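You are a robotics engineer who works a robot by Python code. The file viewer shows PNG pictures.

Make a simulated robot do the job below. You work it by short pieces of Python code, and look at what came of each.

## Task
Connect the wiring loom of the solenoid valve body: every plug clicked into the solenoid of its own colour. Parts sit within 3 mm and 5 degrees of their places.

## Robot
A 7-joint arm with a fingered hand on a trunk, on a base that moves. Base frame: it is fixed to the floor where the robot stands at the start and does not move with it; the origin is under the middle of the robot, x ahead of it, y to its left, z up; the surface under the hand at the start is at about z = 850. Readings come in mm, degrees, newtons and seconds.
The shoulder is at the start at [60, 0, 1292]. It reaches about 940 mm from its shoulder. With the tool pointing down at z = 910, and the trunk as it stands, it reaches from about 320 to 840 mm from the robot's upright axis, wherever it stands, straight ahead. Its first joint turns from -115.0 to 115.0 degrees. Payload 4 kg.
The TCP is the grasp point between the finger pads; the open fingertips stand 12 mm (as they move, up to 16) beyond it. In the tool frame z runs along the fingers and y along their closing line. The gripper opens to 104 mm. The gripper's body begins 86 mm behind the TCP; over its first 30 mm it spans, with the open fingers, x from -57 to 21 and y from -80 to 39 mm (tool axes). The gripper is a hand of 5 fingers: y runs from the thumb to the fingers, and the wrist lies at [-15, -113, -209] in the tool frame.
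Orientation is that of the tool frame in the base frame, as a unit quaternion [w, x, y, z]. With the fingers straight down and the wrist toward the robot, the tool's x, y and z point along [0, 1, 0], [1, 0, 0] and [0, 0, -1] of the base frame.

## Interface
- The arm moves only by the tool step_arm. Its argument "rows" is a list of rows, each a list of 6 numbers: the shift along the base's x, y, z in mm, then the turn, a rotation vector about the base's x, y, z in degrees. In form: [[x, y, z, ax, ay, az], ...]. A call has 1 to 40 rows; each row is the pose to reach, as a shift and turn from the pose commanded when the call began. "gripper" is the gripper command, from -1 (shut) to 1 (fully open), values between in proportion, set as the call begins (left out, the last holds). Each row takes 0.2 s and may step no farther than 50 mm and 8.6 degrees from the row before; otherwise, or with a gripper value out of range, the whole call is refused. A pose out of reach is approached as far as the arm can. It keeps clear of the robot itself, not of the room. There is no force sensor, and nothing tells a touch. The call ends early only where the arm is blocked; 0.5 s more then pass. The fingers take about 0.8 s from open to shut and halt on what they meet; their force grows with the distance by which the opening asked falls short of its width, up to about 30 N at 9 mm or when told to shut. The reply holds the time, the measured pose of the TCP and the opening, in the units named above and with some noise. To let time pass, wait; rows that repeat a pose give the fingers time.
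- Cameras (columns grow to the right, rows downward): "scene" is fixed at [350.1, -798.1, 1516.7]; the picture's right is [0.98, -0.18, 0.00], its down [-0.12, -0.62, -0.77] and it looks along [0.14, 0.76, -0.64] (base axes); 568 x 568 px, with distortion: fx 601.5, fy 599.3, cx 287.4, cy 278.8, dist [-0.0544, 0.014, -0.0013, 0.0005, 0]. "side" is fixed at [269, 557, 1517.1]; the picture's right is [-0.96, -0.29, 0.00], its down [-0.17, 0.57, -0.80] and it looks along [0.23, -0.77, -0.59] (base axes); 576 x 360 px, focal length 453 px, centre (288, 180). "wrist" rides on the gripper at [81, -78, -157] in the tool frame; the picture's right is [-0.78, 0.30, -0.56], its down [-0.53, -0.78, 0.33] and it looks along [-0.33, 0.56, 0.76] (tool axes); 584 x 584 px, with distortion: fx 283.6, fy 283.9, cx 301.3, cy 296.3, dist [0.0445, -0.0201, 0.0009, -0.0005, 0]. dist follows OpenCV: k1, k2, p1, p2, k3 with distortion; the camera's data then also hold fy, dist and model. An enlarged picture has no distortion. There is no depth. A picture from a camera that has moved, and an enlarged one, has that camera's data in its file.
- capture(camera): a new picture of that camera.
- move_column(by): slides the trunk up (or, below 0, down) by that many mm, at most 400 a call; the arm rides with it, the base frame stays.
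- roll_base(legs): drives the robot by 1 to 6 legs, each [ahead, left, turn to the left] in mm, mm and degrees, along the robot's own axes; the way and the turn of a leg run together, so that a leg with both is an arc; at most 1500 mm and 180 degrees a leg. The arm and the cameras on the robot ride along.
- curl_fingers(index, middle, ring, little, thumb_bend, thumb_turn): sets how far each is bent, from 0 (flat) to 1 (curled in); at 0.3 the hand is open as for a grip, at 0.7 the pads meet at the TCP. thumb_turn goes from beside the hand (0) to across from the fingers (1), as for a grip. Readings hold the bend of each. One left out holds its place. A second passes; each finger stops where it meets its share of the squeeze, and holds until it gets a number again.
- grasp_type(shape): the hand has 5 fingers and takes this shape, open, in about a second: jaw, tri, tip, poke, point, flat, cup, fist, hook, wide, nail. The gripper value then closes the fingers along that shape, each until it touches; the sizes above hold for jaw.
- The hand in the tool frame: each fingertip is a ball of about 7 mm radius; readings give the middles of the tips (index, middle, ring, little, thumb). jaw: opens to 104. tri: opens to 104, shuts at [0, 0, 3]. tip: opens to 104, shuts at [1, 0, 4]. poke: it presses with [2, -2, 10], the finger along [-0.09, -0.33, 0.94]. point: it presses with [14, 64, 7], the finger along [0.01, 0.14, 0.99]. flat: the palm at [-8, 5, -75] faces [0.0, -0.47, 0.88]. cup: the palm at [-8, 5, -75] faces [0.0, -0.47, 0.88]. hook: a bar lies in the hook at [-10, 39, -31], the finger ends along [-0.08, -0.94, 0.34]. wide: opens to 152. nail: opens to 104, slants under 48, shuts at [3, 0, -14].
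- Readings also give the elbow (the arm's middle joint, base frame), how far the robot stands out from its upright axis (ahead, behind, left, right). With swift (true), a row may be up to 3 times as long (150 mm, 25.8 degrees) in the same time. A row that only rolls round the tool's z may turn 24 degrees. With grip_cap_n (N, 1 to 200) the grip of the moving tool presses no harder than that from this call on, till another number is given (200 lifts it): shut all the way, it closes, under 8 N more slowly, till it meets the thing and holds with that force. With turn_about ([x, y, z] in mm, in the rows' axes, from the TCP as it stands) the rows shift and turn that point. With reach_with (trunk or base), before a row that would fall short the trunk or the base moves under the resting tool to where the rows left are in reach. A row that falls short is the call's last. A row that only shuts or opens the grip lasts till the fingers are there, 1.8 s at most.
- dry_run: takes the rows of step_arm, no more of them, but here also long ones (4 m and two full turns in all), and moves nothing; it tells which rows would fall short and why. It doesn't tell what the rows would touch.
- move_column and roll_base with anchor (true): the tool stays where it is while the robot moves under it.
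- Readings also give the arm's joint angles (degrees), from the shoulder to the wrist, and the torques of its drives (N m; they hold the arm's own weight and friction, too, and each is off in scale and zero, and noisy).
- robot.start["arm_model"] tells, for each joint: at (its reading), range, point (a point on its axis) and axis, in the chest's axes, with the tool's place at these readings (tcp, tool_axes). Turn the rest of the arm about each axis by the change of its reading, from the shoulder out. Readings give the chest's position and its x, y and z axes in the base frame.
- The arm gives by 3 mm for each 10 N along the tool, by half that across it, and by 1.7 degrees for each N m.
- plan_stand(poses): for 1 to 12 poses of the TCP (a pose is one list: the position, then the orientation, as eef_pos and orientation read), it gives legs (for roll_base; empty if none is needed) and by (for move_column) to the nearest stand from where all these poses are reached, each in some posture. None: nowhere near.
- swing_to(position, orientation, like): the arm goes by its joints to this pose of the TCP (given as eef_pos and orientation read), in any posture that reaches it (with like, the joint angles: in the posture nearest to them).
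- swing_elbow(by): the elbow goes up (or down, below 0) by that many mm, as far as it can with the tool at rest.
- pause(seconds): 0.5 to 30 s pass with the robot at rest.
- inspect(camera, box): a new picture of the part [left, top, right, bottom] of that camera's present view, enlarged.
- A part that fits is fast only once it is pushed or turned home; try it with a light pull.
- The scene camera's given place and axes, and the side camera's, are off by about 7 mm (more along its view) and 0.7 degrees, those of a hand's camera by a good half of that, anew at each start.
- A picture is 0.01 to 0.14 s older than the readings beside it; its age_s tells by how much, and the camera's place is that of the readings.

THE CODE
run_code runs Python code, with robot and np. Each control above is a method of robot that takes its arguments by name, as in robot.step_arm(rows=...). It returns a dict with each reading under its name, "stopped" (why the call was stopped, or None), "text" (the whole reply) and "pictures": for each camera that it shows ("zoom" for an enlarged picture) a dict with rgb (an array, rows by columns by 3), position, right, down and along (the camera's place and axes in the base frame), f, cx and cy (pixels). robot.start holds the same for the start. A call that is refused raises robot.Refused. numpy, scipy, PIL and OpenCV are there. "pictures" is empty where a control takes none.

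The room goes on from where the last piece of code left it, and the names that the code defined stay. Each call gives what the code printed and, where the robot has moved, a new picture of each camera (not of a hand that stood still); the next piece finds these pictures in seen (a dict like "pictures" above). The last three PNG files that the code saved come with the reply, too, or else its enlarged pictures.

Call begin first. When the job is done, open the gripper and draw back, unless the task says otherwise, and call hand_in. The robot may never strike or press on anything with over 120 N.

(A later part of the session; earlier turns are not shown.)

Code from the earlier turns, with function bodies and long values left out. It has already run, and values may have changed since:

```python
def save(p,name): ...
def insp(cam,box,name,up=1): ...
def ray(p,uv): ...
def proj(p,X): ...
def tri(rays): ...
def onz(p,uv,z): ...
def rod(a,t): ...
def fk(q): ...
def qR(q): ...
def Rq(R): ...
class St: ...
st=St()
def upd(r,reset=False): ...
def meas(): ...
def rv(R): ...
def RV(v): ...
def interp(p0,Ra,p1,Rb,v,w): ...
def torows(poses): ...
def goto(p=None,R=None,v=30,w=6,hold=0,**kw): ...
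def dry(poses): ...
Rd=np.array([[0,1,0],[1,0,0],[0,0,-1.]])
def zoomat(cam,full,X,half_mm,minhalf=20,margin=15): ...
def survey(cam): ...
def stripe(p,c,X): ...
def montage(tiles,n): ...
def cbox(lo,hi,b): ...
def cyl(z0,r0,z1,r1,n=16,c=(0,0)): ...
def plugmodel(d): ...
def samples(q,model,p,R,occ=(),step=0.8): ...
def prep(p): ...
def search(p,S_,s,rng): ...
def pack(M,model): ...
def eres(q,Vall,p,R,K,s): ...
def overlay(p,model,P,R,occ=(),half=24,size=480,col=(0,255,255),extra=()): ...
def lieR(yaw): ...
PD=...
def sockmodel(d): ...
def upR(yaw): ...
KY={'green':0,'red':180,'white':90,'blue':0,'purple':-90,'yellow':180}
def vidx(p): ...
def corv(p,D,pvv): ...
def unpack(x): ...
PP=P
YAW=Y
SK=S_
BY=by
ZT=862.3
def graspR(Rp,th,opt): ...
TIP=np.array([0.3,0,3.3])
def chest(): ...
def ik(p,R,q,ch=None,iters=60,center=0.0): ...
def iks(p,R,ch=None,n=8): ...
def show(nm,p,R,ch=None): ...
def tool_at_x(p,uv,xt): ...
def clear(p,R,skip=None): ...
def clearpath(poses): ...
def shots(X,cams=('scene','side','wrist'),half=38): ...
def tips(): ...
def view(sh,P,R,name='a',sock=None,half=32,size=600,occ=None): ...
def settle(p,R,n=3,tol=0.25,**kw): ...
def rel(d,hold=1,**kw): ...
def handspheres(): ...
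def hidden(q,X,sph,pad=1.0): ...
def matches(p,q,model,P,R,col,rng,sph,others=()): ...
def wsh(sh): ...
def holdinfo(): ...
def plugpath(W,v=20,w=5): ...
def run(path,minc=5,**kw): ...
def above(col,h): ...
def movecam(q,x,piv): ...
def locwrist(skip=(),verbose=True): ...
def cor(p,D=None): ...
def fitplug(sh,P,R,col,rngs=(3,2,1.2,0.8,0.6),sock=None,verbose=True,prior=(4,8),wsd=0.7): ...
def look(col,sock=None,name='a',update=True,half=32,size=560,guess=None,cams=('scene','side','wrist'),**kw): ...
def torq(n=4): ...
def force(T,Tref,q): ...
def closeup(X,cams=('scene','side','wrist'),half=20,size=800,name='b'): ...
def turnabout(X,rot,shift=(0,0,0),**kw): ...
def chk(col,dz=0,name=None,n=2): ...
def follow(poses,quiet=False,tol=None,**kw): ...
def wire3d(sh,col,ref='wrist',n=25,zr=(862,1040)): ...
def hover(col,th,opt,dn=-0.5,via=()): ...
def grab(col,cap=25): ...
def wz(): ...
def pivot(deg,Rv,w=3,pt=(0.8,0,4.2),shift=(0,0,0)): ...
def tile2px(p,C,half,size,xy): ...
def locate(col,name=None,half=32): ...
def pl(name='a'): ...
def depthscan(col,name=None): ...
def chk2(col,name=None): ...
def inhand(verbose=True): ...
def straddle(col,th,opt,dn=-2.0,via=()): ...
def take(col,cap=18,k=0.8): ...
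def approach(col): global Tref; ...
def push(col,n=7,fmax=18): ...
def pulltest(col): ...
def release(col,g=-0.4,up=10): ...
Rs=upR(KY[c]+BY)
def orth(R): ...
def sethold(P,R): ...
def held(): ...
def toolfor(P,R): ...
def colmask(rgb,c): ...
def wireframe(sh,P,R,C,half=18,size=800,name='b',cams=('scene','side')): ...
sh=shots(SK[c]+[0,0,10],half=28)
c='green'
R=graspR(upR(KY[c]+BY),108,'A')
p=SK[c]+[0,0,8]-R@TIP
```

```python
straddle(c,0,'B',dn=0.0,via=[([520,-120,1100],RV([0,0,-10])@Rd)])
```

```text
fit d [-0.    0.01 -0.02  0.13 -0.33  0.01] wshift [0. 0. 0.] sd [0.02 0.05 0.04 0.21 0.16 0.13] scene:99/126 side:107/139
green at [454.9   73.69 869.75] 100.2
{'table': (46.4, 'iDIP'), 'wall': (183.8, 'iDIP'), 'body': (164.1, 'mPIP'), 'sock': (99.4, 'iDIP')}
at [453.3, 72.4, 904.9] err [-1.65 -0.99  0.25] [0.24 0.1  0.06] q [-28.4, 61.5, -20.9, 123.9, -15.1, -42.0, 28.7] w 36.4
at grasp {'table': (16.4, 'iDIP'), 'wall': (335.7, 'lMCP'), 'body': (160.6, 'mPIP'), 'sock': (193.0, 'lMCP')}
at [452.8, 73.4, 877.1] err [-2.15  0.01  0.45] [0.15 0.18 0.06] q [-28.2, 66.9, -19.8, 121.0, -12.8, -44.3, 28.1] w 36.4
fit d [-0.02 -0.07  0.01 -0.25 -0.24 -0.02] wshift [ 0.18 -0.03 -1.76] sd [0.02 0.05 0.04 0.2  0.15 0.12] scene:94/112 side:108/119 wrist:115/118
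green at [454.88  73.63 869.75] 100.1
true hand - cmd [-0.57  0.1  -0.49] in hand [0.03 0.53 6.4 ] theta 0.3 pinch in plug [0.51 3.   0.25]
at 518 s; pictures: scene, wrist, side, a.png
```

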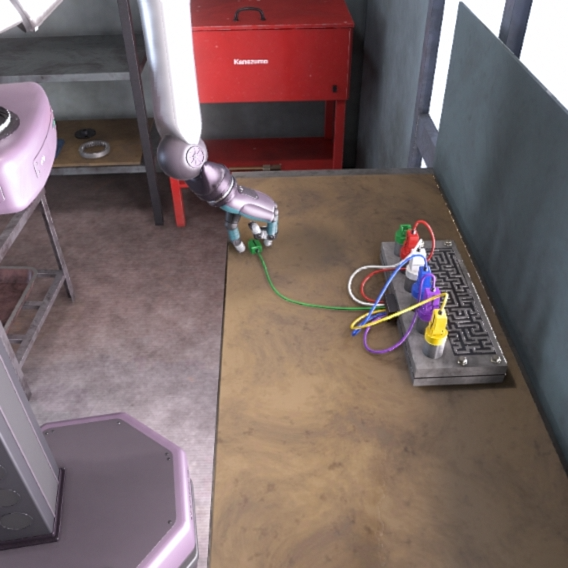

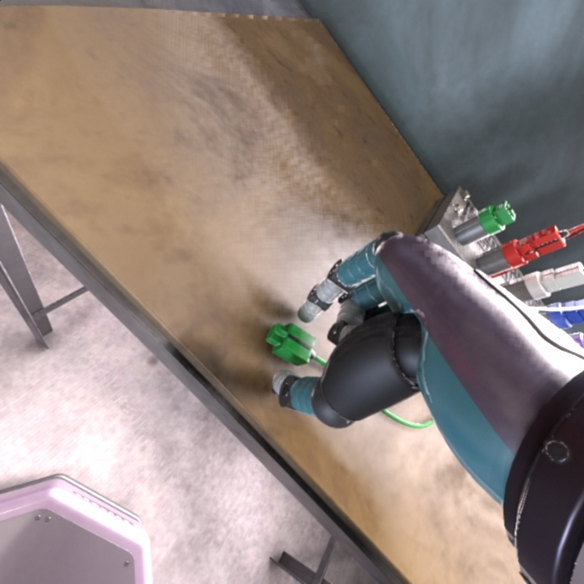

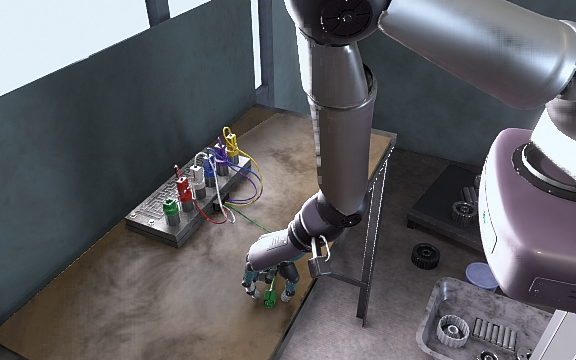

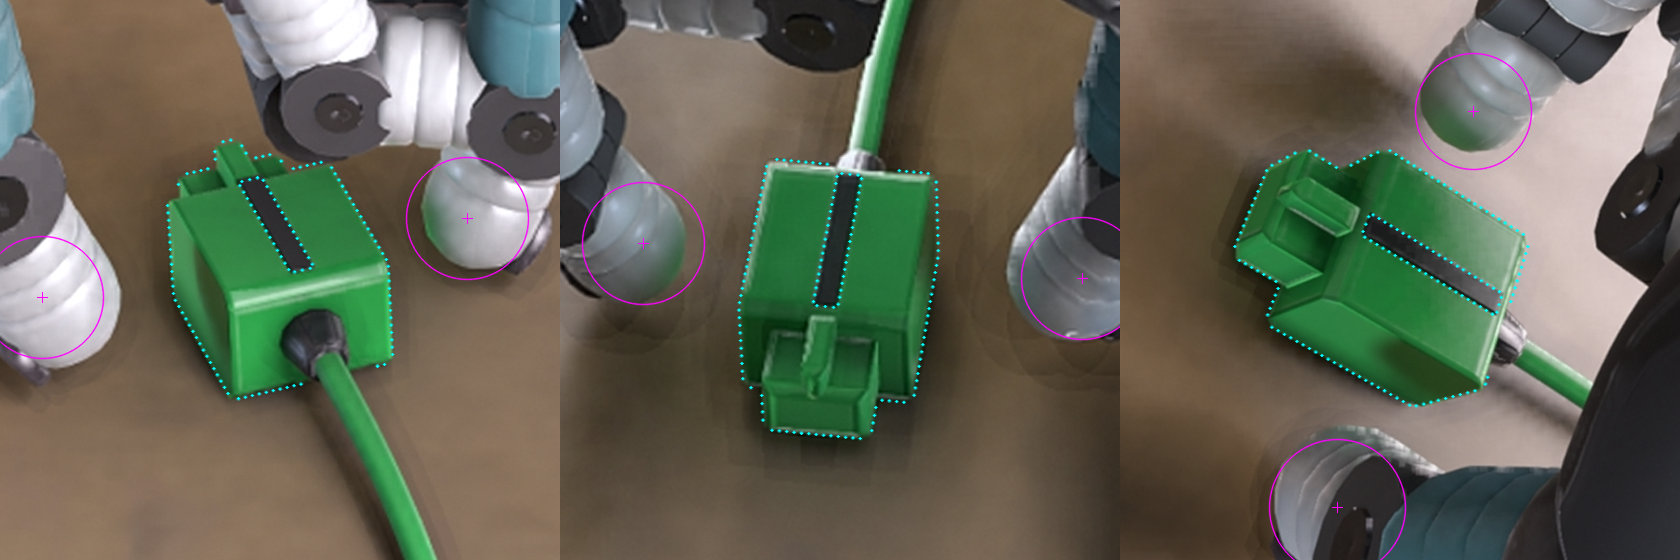

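```python
take(c,cap=10,k=1.6)
W_=[([410,-20,900],lieR(140)),([395,-127,900],lieR(180)),([412,-235,895],lieR(-135)),([412,-235,872],lieR(-135))]
run(plugpath(W_,v=12,w=4)); upd(robot.pause(seconds=2)); look(c); inhand(); print(st.P)
```

```text
at [455.1, 73.3, 876.1] err [-0.4   0.06  0.85] [0.24 0.1  0.06] q [-28.0, 67.1, -19.8, 120.8, -12.9, -44.2, 28.1] w 36.4
fit d [-0.   -0.01  0.02 -0.17 -0.24 -0.02] wshift [ 0.39 -0.63 -1.57] sd [0.02 0.06 0.04 0.21 0.15 0.12] scene:86/107 side:104/120 wrist:118/123
green at [454.88  73.61 869.75] 100.1
true hand - cmd [-0.01 -0.58 -0.23] in hand [ 1.03 -0.43  5.25] theta 0.4 pinch in plug [-0.44  1.84 -0.74]
at [455.5, 72.9, 901.9] err [-0.   -0.34  1.65] [0.15 0.18 0.06] q [-27.9, 62.1, -20.4, 123.4, -14.7, -42.2, 28.1] w 12.3
fit d [-2.8  -0.41  1.07 -2.15  0.38 -1.17] wshift [-0.84 -0.13 -0.5 ] sd [0.02 0.05 0.05 0.25 0.22 0.14] scene:70/77 side:78/87 wrist:80/82
held at [ 0.58 -3.37  4.43] theta 2.1 tool y in plug [-1.    0.01  0.02] tips in plug [array([-14.84,   1.44,   0.59]), array([12.83,  1.34, -0.8 ])]
true hand - cmd [-0.53 -0.53  0.99] in hand [ 0.99 -2.74  5.43] theta 2.2 pinch in plug [-2.73  2.03 -0.7 ]
{'table': (18.7, 'iDIP'), 'wall': (222.8, 'wrist'), 'body': (141.3, 'fl1'), 'sock': (121.8, 'wrist')}
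at [408.4, -234.3, 877.5] err [-1.72 -2.12  1.05] [-0.22  0.15 -0.15] q [7.0, 86.4, -47.0, 70.7, -127.9, -86.3, -17.8] w 11.6
fit d [-2.31 -2.63 -0.71 -2.87  2.64  2.11] wshift [-0.08 -1.6  -1.94] sd [0.04 0.06 0.06 0.27 0.28 0.18] scene:99/104 side:8/8 wrist:105/113
held at [ 4.04 -3.54  5.26] theta -1.9 tool y in plug [-1.    0.02 -0.02] tips in plug [array([-14.95,   2.4 ,  -3.3 ]), array([14.54,  2.21, -2.45])]
true hand - cmd [-1.38 -2.32  0.22] in hand [ 1.38 -2.95  5.4 ] theta -1.7 pinch in plug [-2.89  2.08 -1.07]
[ 409.69 -237.63  871.29]
at 536 s; pictures: scene, wrist, side, a.png
```

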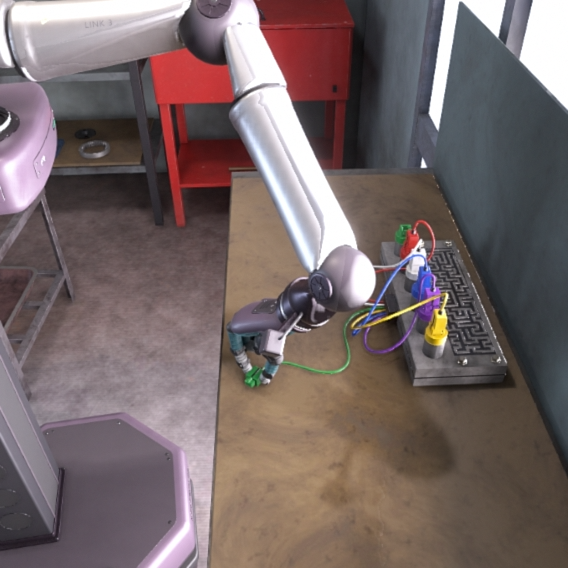

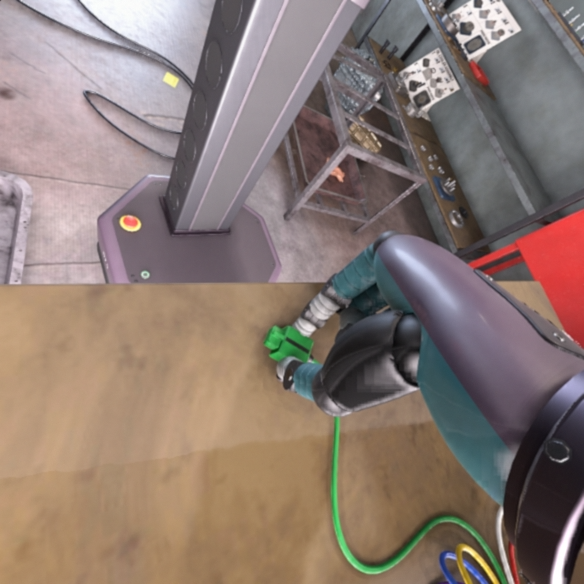

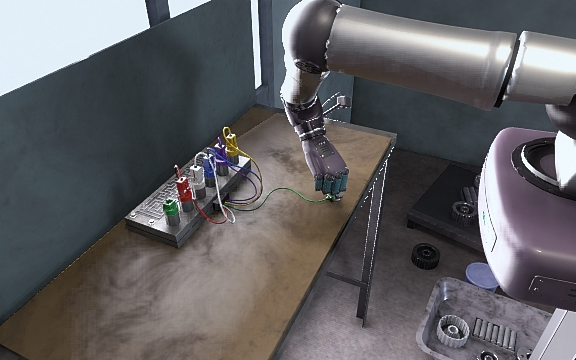

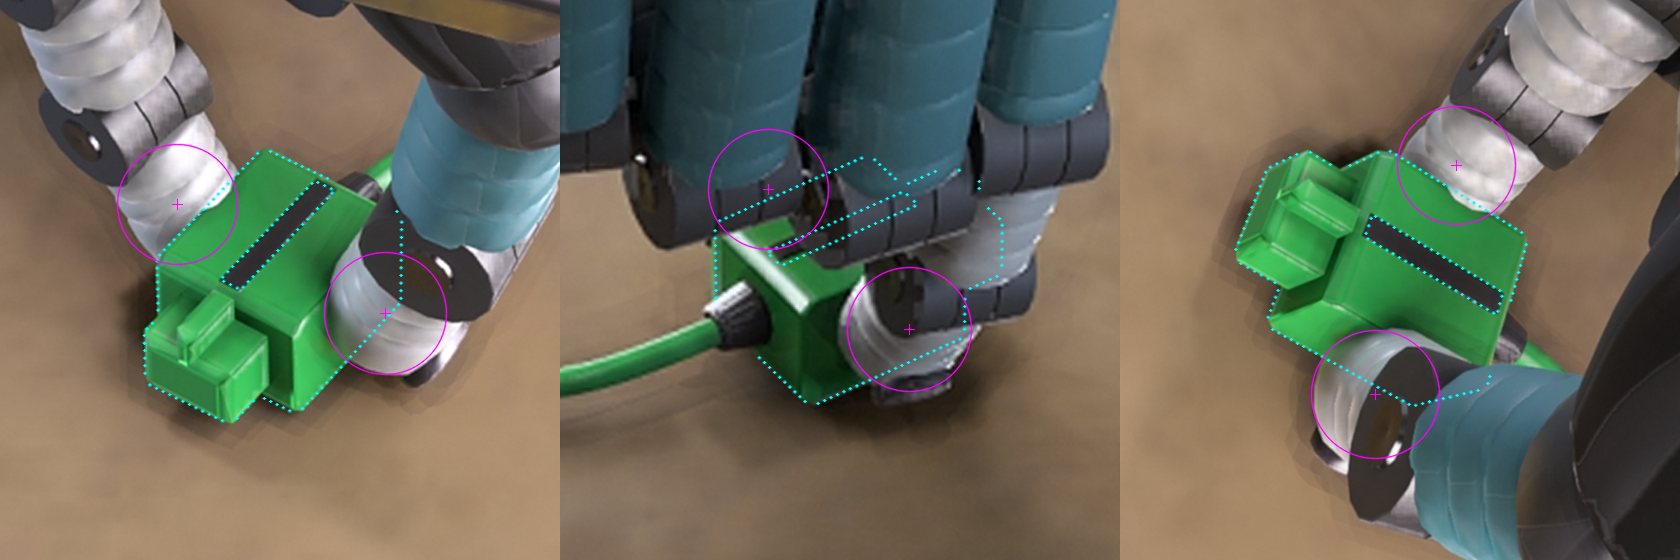

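```python
run(plugpath([([410,-245,880],lieR(-135)),([415,-312,880],lieR(-130)),([420,-305,872],lieR(-130)),([420,-305,869.6],lieR(-130))],v=8,w=3)); upd(robot.pause(seconds=1.5))
goto(gripper=-0.3,hold=5); goto(st.p+[0,0,40],v=8); goto(st.p+[0,0,70],v=20); upd(robot.pause(seconds=1.5))
PP[c]=np.array([420,-305,869.75]); YAW[c]=-130; sh=closeup(PP[c],half=36,size=560)
```

```text
{'table': (17.1, 'iDIP'), 'wall': (207.8, 'wrist'), 'body': (139.8, 'fl2'), 'sock': (131.4, 'wrist')}
at [416.9, -304.0, 876.2] err [-3.02 -4.18  1.16] [0.18 0.12 0.06] q [17.8, 90.1, -48.2, 56.5, -130.1, -92.0, -22.0] w 10.7
at [417.2, -301.9, 876.1] err [-2.72 -2.08  1.06] [0.18 0.12 0.06] q [17.6, 90.1, -48.1, 56.7, -130.0, -91.9, -22.0] w 37.1
at [417.9, -299.3, 916.6] err [-2.02  0.52  1.56] [0.18 0.12 0.06] q [15.9, 85.5, -49.7, 60.9, -131.4, -93.8, -23.5] w 37.1
at [420.3, -301.4, 986.0] err [ 0.38 -1.58  0.96] [ 0.12 -0.03  0.06] q [13.9, 78.2, -52.6, 64.7, -134.2, -98.5, -24.9] w 37.1
at 548 s; pictures: scene, wrist, side, b.png
```

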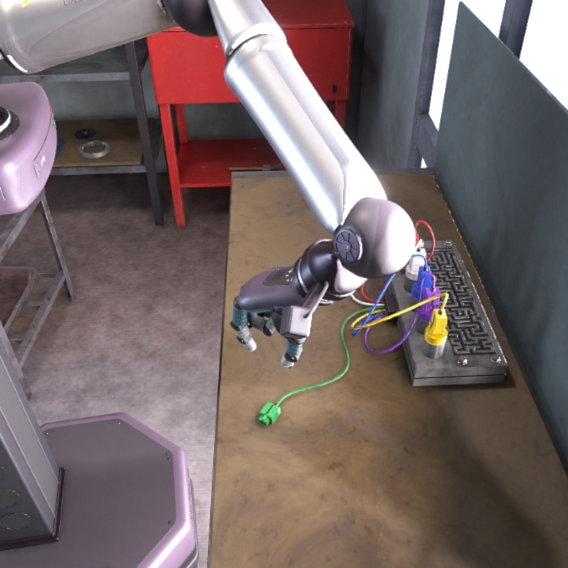

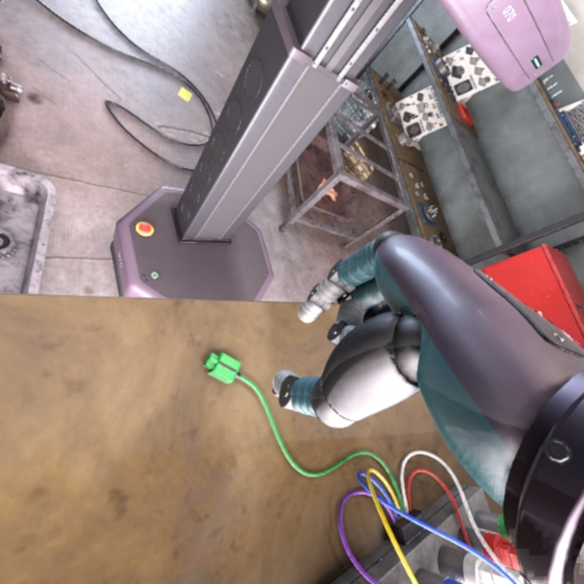

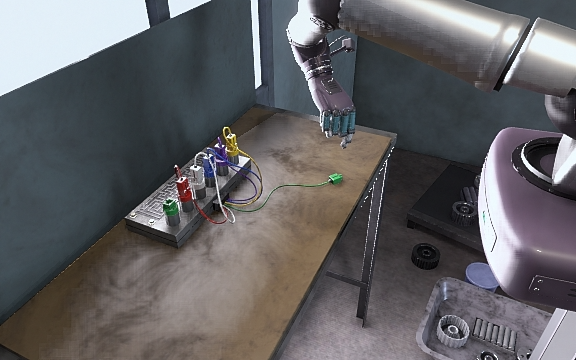

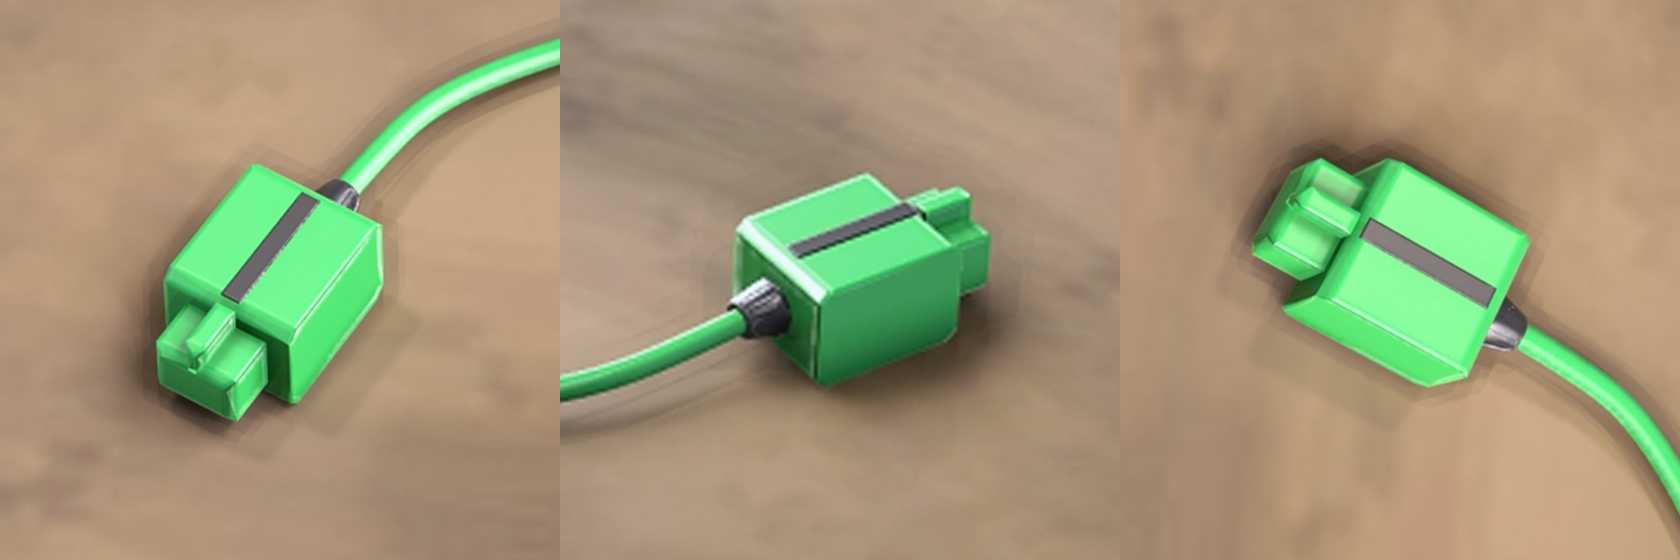

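```python
straddle(c,50,'A',dn=-3.5,via=[([440,-290,1030],RV([0,0,70])@Rd),([440,-290,1030],RV([0,0,0])@Rd)])
```

```text
fit d [-0.98 -0.46  0.05 -0.43  0.08 -2.27] wshift [-0.43 -1.27 -0.82] sd [0.03 0.03 0.02 0.15 0.15 0.1 ] scene:130/145 side:88/132 wrist:145/158
green at [ 419.02 -305.46  869.75] -132.3
{'table': (37.3, 'iDIP'), 'wall': (211.9, 'wrist'), 'body': (113.7, 'iMCP'), 'sock': (141.8, 'iMCP')}
at [420.7, -300.3, 907.0] err [-2.25  0.84  3.3 ] [ 0.14  0.11 -0.16] q [-24.7, 90.2, -49.1, 98.8, -34.9, 12.7, 75.8] w 37.1
at grasp {'table': (7.3, 'iDIP'), 'wall': (284.6, 'iMCP'), 'body': (105.1, 'iMCP'), 'sock': (141.8, 'iMCP')}
at [422.2, -302.7, 876.8] err [-0.75 -1.56  1.1 ] [ 0.19  0.25 -0.23] q [-24.0, 92.8, -48.4, 96.6, -35.2, 13.1, 77.7] w 37.1
fit d [ 0.17  0.12  0.02 -0.52 -0.34  0.05] wshift [-1.12 -2.46 -0.58] sd [0.03 0.04 0.03 0.16 0.16 0.14] scene:136/144 side:31/39 wrist:80/95
green at [ 419.19 -305.34  869.75] -132.2
true hand - cmd [-1.58 -4.05  1.19] in hand [ 4.46 -1.48  5.78] theta 49.9 pinch in plug [1.55 4.7  0.86]
at 560 s; pictures: scene, wrist, side, a.png
```

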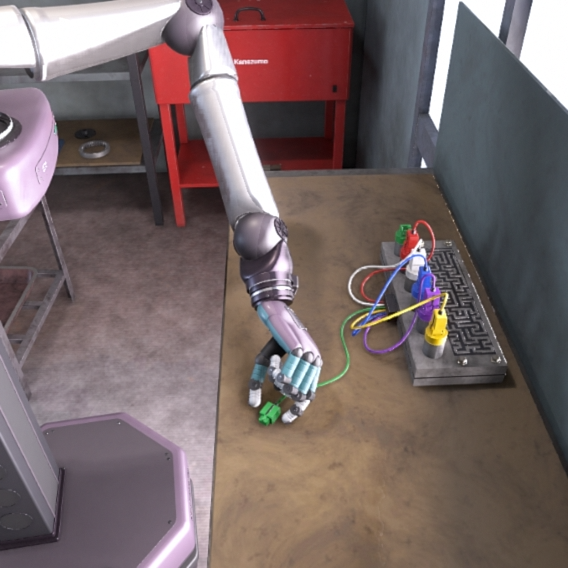

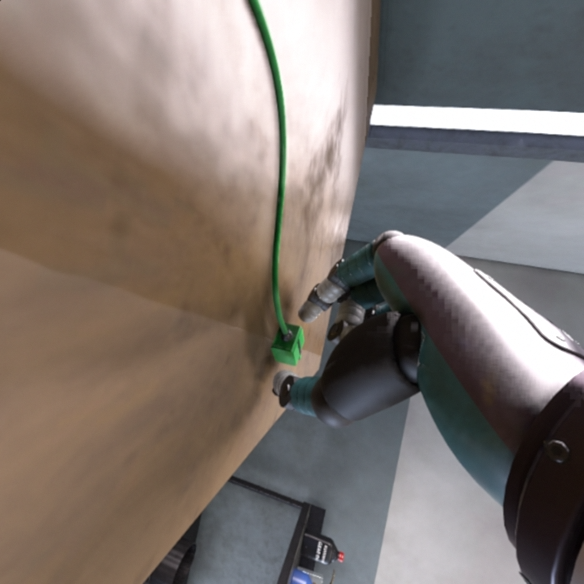

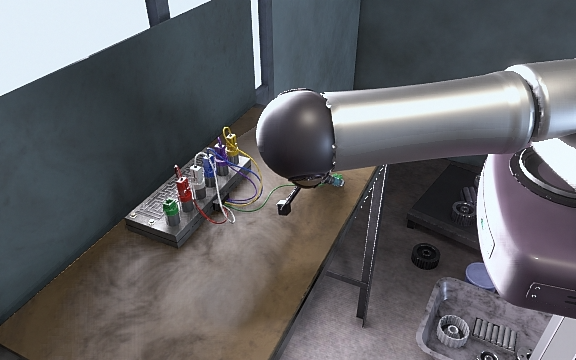

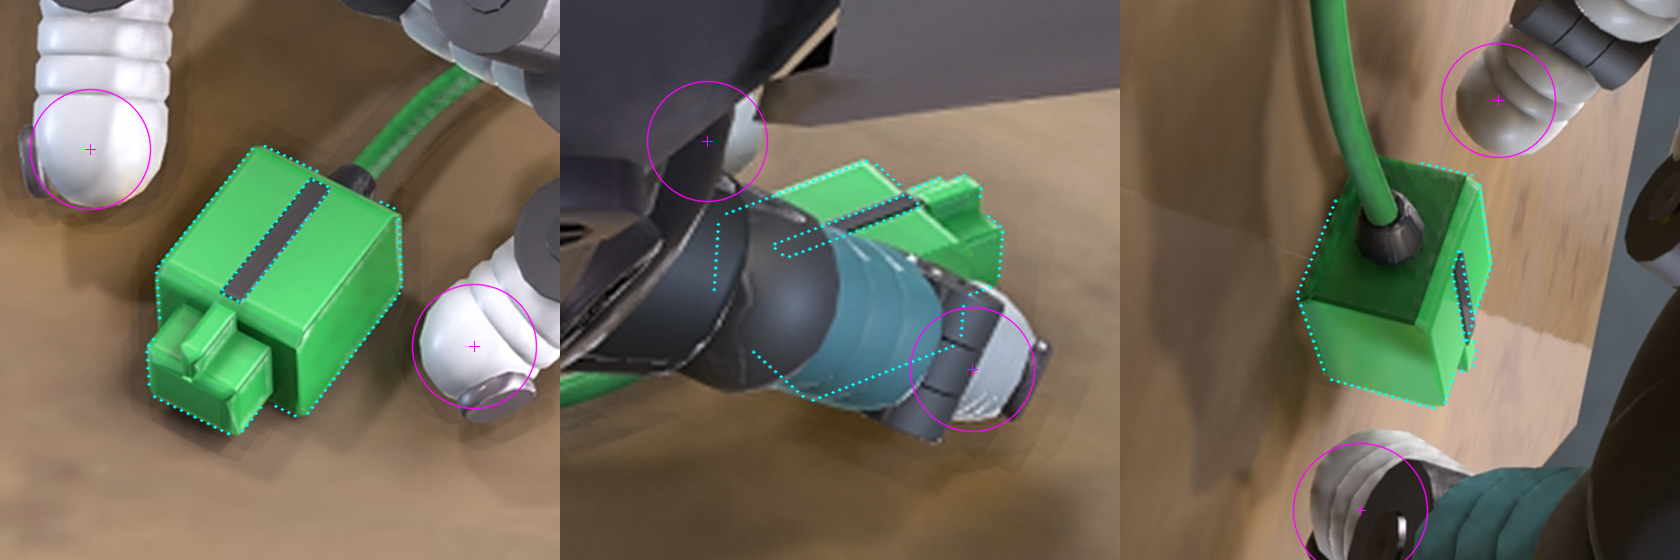

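```python
goto(st.p+lieR(YAW[c])@(np.array([0,2.8,st.dn])-st.pinch),v=2,hold=1); upd(robot.pause(seconds=0.7)); locate(c); inhand()
take(c,cap=12,k=0.6)
Rv=upR(-95); Pv=np.array([465,-270,ZT+PD[6]])
P,R=held(); Rm=RV(rv(Rv@R.T)*0.5)@R
run(plugpath([([445,-285,915],Rm),(Pv+[0,0,25],Rv),(Pv+[0,0,8],Rv)],v=8,w=4)); goto(gripper=-1,grip_cap_n=4,hold=3); upd(robot.pause(seconds=1.5)); look(c,rngs=(4,3,2,1.2,0.8,0.6)); inhand(); print(st.P-Pv)
```

```text
at [423.0, -298.9, 877.6] err [-1.73 -2.03  3.8 ] [ 0.05  0.18 -0.04] q [-24.4, 92.8, -48.0, 96.4, -35.0, 13.7, 77.8] w 37.1
fit d [ 0.01  0.01  0.03 -0.29 -0.43 -0.13] wshift [-1.99 -0.48 -1.81] sd [0.03 0.04 0.03 0.16 0.16 0.14] scene:135/144 side:39/48 wrist:77/90
green at [ 419.2  -305.32  869.75] -132.4
true hand - cmd [-1.2  -2.12  1.64] in hand [-0.55  1.08  9.45] theta 50.0 pinch in plug [-1.04  3.25 -5.19]
at [422.3, -300.3, 872.8] err [-2.06 -1.48  1.64] [ 0.18  0.41 -0.11] q [-24.2, 93.4, -48.0, 95.9, -34.8, 13.6, 78.0] w 37.1
fit d [ -1.35  -0.8    0.05  -0.46  -0.64 -10.08] wshift [ 1.73 -1.2  -1.38] sd [0.16 0.12 0.03 0.18 0.18 0.22] scene:76/78 side:26/28 wrist:76/86
green at [ 417.85 -306.12  869.75] -142.4
true hand - cmd [ 0.46 -1.67  0.31] in hand [-4.41 -1.35  7.86] theta 49.7 pinch in plug [ 0.19 -0.77 -6.58]
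at [422.5, -302.4, 895.9] err [-1.86 -3.58 -0.26] [ 0.14  0.23 -0.09] q [-24.4, 89.9, -48.9, 98.4, -35.5, 13.1, 76.0] w 11.7
fit d [-4.07 -2.53 -1.69 -1.48 -1.64  3.09] wshift [-0.45  0.59 -2.28] sd [0.03 0.04 0.03 0.21 0.22 0.17] scene:119/130 side:72/85 wrist:44/45
held at [-6.88 -1.22 13.02] theta 50.0 tool y in plug [ 0.99 -0.04 -0.12] tips in plug [array([ 11.67,  -0.32, -12.48]), array([-16.92,   1.19, -10.04])]
true hand - cmd [-0.06 -2.52 -0.18] in hand [-5.76 -2.82 11.46] theta 50.1 pinch in plug [  1.61   0.38 -10.34]
{'table': (32.6, 'iDIP'), 'wall': (279.7, 'mPIP'), 'body': (103.1, 'mPIP'), 'sock': (140.4, 'iMCP')}
at [461.1, -273.0, 904.5] err [-3.19 -0.02  1.03] [ 0.04  0.08 -0.09] q [31.8, 84.1, -37.7, 79.5, -73.6, -88.2, 77.4] w 11.9
at [461.2, -272.9, 904.6] err [-3.09  0.08  1.13] [ 0.04  0.08 -0.09] q [31.8, 84.0, -37.7, 79.5, -73.6, -88.2, 77.5] w 12.0
fit d [-3.55  0.07  3.42 -0.98 -1.78  2.48] wshift [ 0.5  -0.7   0.21] sd [0.15 0.59 0.47 0.42 0.3  0.38] side:51/64 wrist:32/38
held at [-4.51 -4.31 10.  ] theta 49.4 tool y in plug [ 1.    0.01 -0.09] tips in plug [array([16.  , -0.9 , -8.66]), array([-15.08,   0.51,  -8.01])]
true hand - cmd [-0.72  0.34  1.41] in hand [-5.74 -3.72 10.94] theta 49.3 pinch in plug [ 2.86  0.36 -9.95]
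[-3.55  0.07 11.42]
at 580 s; pictures: scene, wrist, side, a.png
```

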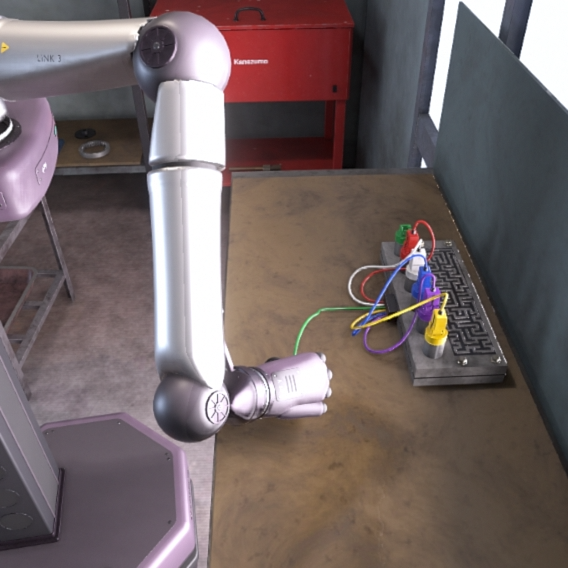

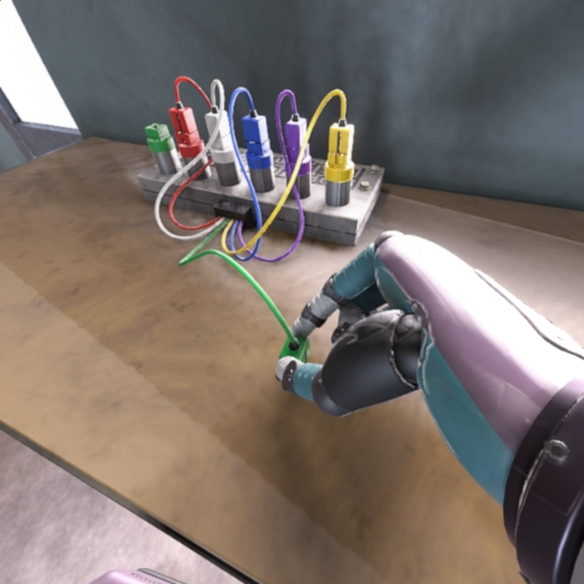

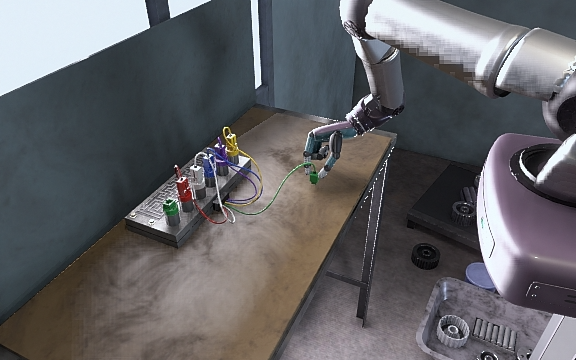

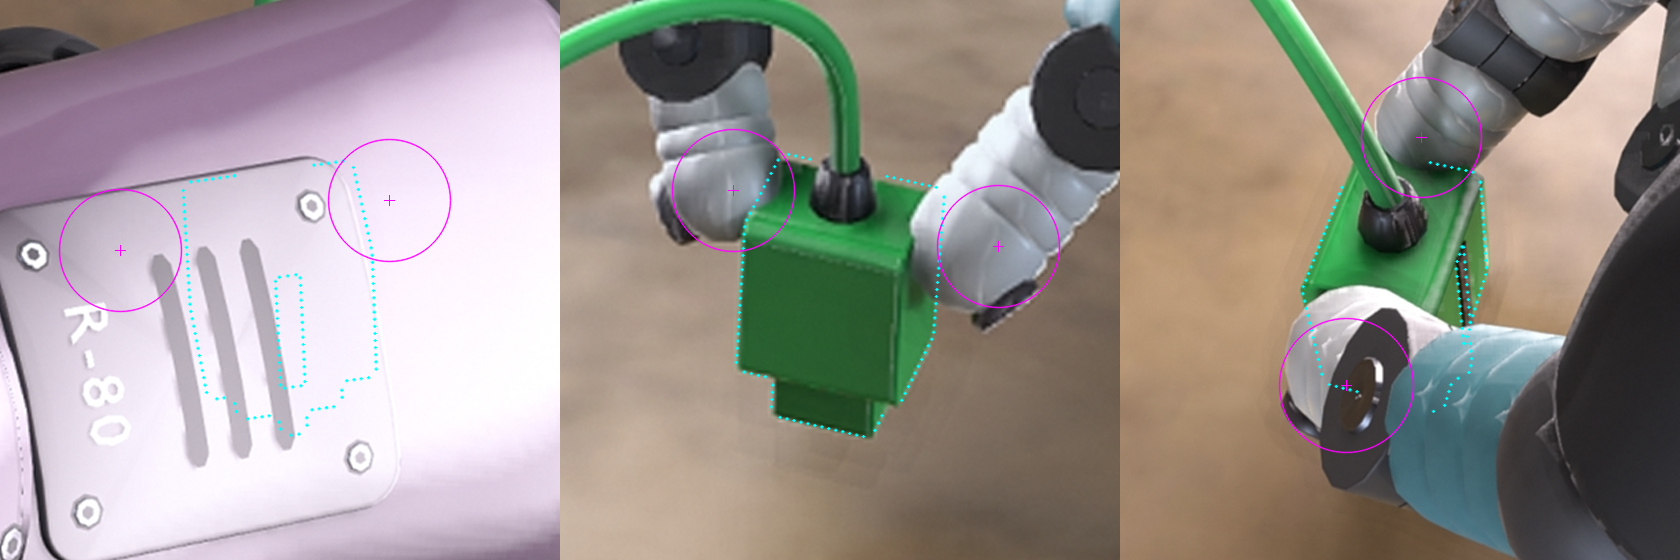

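```python
Pv=np.array([462.,-270,Pv[2]])
follow(plugpath([(Pv+[0,0,3],Rv)],v=3)); Tref,_=torq(2)
follow(plugpath([(Pv+[0,0,-2],Rv)],v=2)); T,q=torq(2); print('F',force(T,Tref,q))
st.P,st.Rp=Pv,Rv; pl()
```

```text
at [463.0, -274.8, 895.6] err [-2.04 -1.44  0.7 ] [ 0.13  0.08 -0.17] q [32.0, 84.8, -37.2, 79.2, -72.7, -86.5, 79.8] w 11.7
at [463.2, -276.0, 892.3] err [-1.84 -2.64  2.4 ] [ 0.13  0.08 -0.17] q [32.2, 85.3, -37.0, 78.7, -72.6, -86.4, 79.8] w 11.6
F [0.66 0.4  3.65]
fit d [ 1.21 -2.4  -0.69 -1.65 -1.52  1.42] wshift [-0.08 -0.52  0.23] sd [0.16 0.59 0.44 0.4  0.42 0.5 ] side:31/39 wrist:30/33
true hand - cmd [-1.42 -2.09  3.37] in hand [-6.08 -1.89 11.68] theta 47.9 pinch in plug [  1.2    0.86 -10.52]
plug off [1.41 2.28 0.69] rot [-1.51  1.66 -1.42]
at 584 s; pictures: scene, wrist, side, a.png
```

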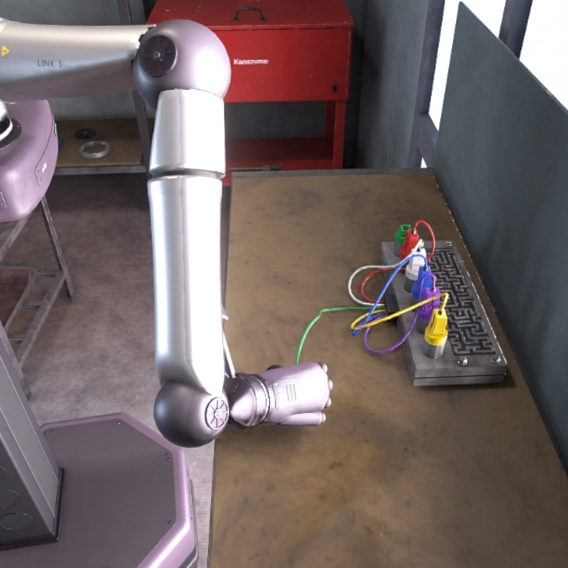

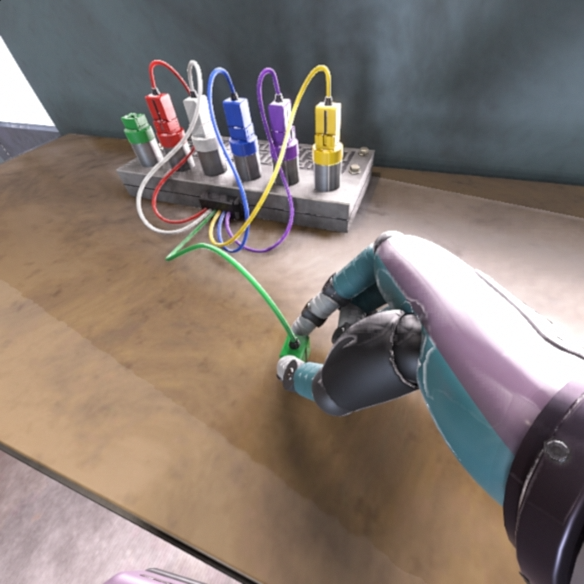

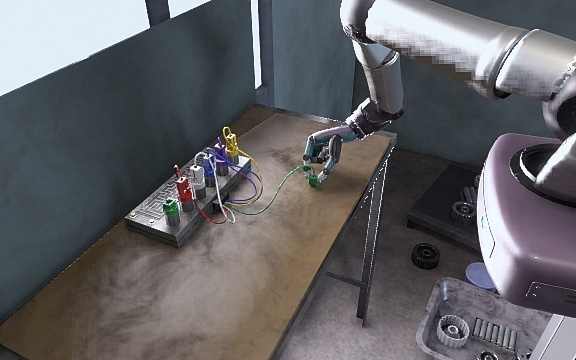

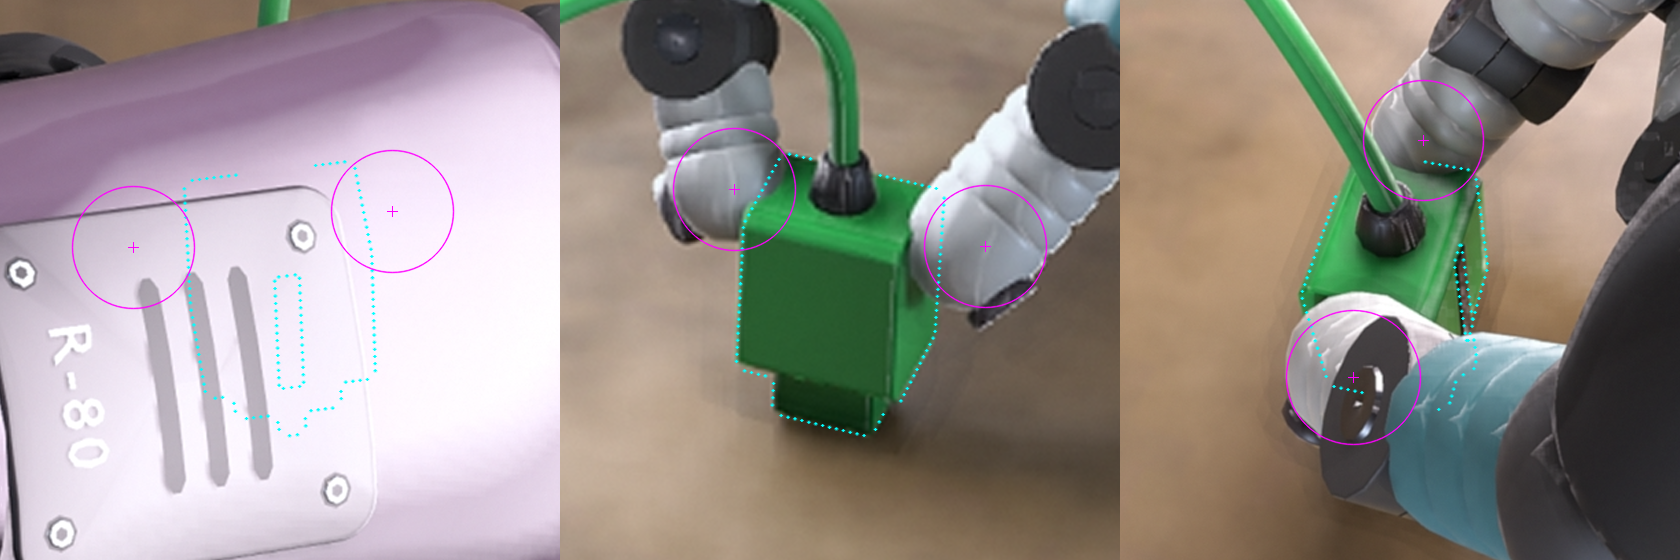

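```python
goto(st.p,gripper=-1,grip_cap_n=2,hold=2)
goto(st.p+[0,0,-3],v=1.5,hold=2); T,q=torq(2); print('F',force(T,Tref,q)); pl()
```

```text
at [463.1, -275.9, 892.1] err [-1.94 -2.54  2.2 ] [ 0.13  0.08 -0.17] q [32.2, 85.3, -37.0, 78.7, -72.6, -86.4, 79.8] w 12.8
at [464.6, -274.3, 888.2] err [-0.44 -0.94  1.3 ] [ 0.04  0.19 -0.22] q [32.4, 85.8, -36.9, 78.1, -72.5, -86.1, 79.8] w 12.9
F [0.43 0.17 1.19]
fit d [-0.12 -1.07  0.24 -2.01 -0.07  0.19] wshift [-0.42  0.09 -0.51] sd [0.17 0.58 0.44 0.63 0.42 0.43] side:30/34 wrist:26/26
true hand - cmd [-1.6  -2.28  2.51] in hand [-4.07 -1.34  8.03] theta 46.0 pinch in plug [ 0.98  0.12 -6.44]
plug off [1.38 3.36 0.44] rot [-3.51  1.88 -1.64]
at 587 s; pictures: scene, wrist, side, a.png
```

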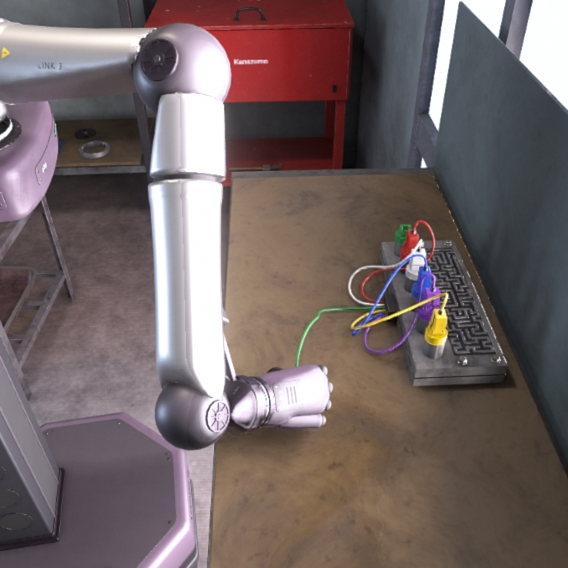

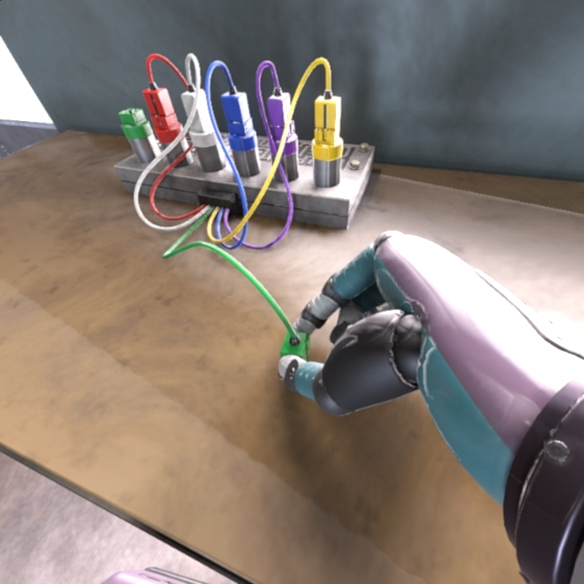

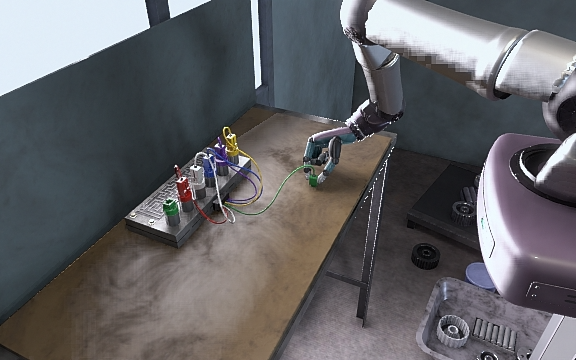

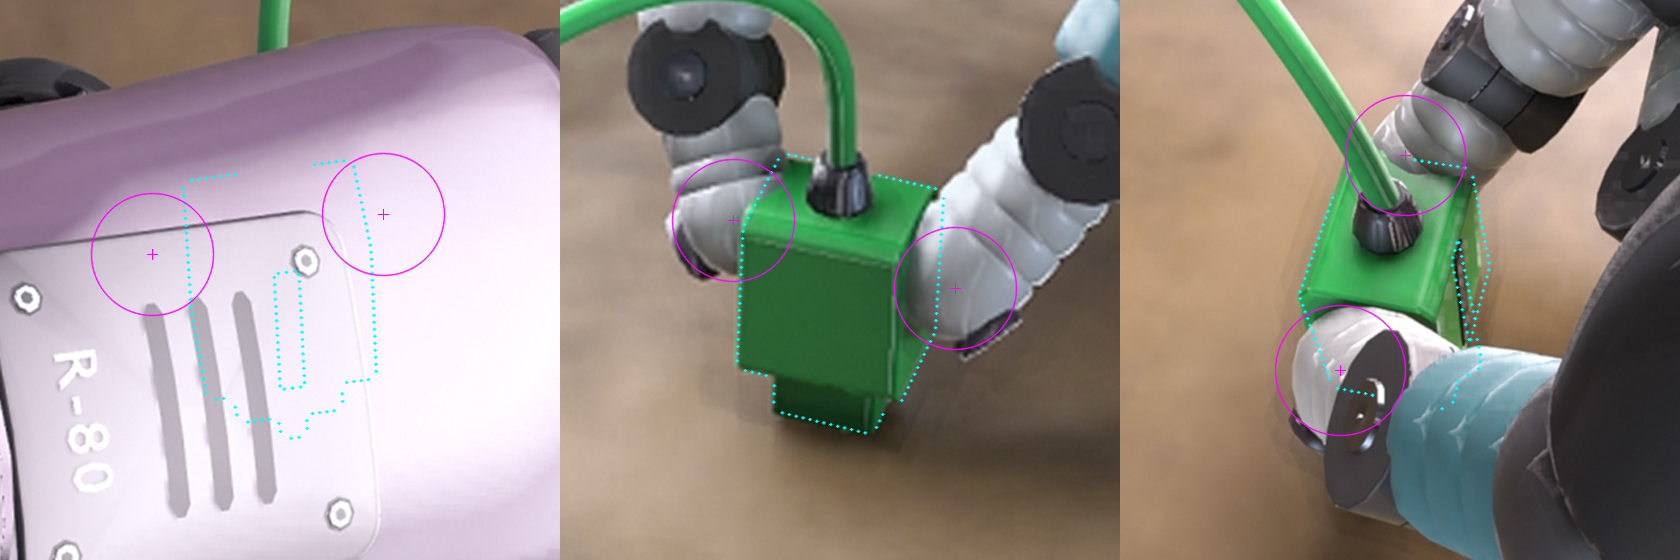

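```python
goto(st.p+[0,0,-1.5],v=1.5,hold=1); goto(st.p,gripper=-1,grip_cap_n=4,hold=2)
follow(pivot(20,Rv,shift=Rv[:,1]*0.3+[0,0,-1.0])); T,q=torq(2); print('F',force(T,Tref,q)); pl()
```

```text
at [463.6, -275.8, 887.2] err [-1.44 -2.44  1.8 ] [ 0.04  0.19 -0.22] q [32.4, 85.9, -36.8, 78.0, -72.4, -86.1, 79.7] w 12.8
at [463.5, -275.7, 886.8] err [-1.54 -2.34  1.4 ] [ 0.04  0.19 -0.22] q [32.4, 86.0, -36.8, 78.0, -72.4, -86.1, 79.7] w 11.6
at [462.9, -273.9, 886.7] err [-2.21 -1.35  1.32] [0.35 0.11 0.19] q [21.8, 80.2, -41.0, 91.7, -64.0, -75.0, 64.4] w 11.2
F [0.69 0.46 3.2 ]
fit d [ 1.6   0.34 -0.15 -4.01  1.03 -0.04] wshift [-0.16 -0.4   0.36] sd [0.19 0.69 0.52 0.99 0.41 0.43] side:29/30 wrist:22/24
true hand - cmd [-1.09 -1.4   2.13] in hand [-1.72  0.01  6.96] theta 61.5 pinch in plug [-0.28 -0.08 -4.09]
plug off [2.95 2.87 0.6 ] rot [-7.59  1.15 -1.68]
at 592 s; pictures: scene, wrist, side, a.png
```

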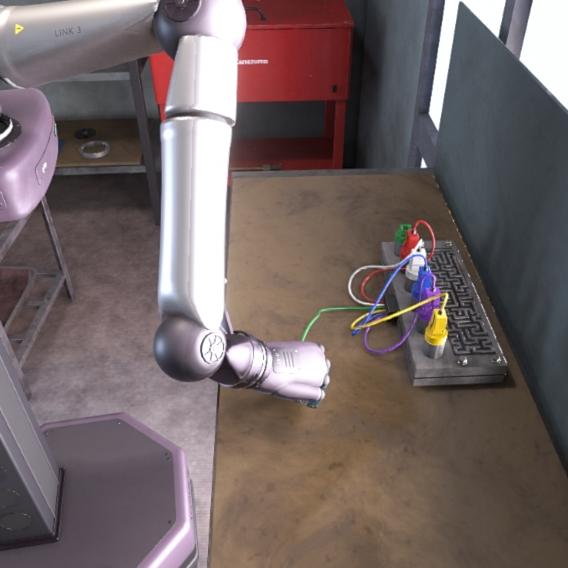

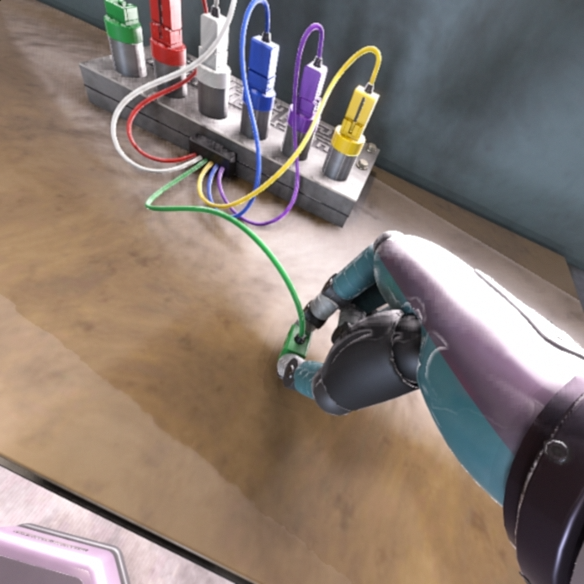

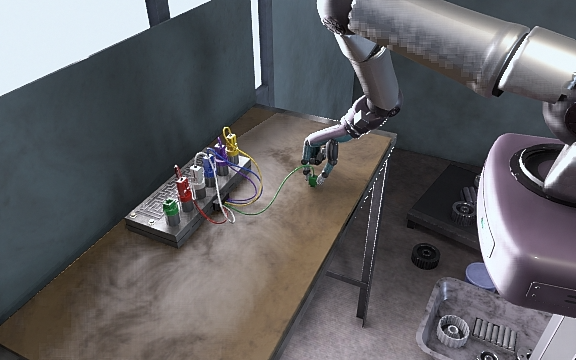

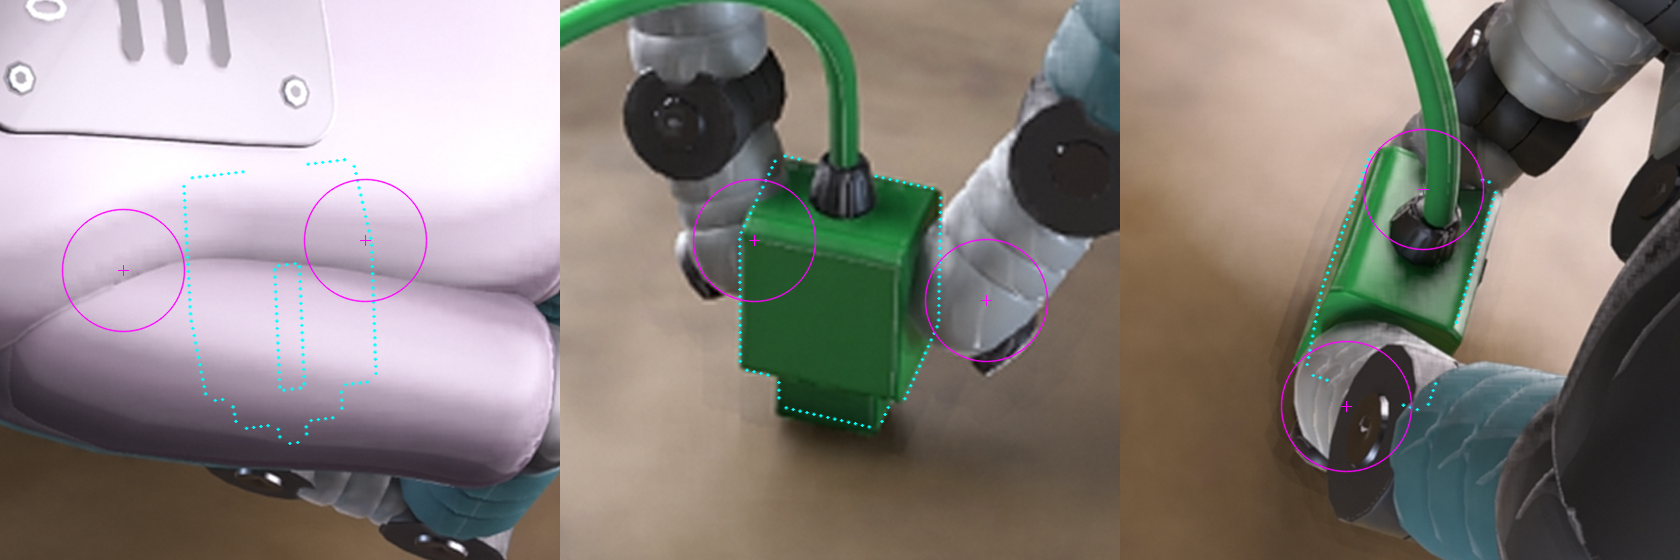

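```python
P0=st.P.copy()
st.P,st.Rp=np.array([P0[0],P0[1],Pv[2]]),Rv@RV([-2,1,-1.6]); pl()
```

```text
fit d [ 0.06 -0.11 -0.33 -6.34 -1.2   1.2 ] wshift [-0.03 -0.36  0.32] sd [0.19 0.71 0.54 1.11 0.41 0.47] side:23/27 wrist:21/21
true hand - cmd [-0.94 -1.23  1.9 ] in hand [-1.81 -0.03  6.39] theta 61.0 pinch in plug [-0.1  -0.39 -3.64]
plug off [3.01 2.98 0.33] rot [-8.22  2.68 -2.82]
at 595 s; pictures: a.png
```

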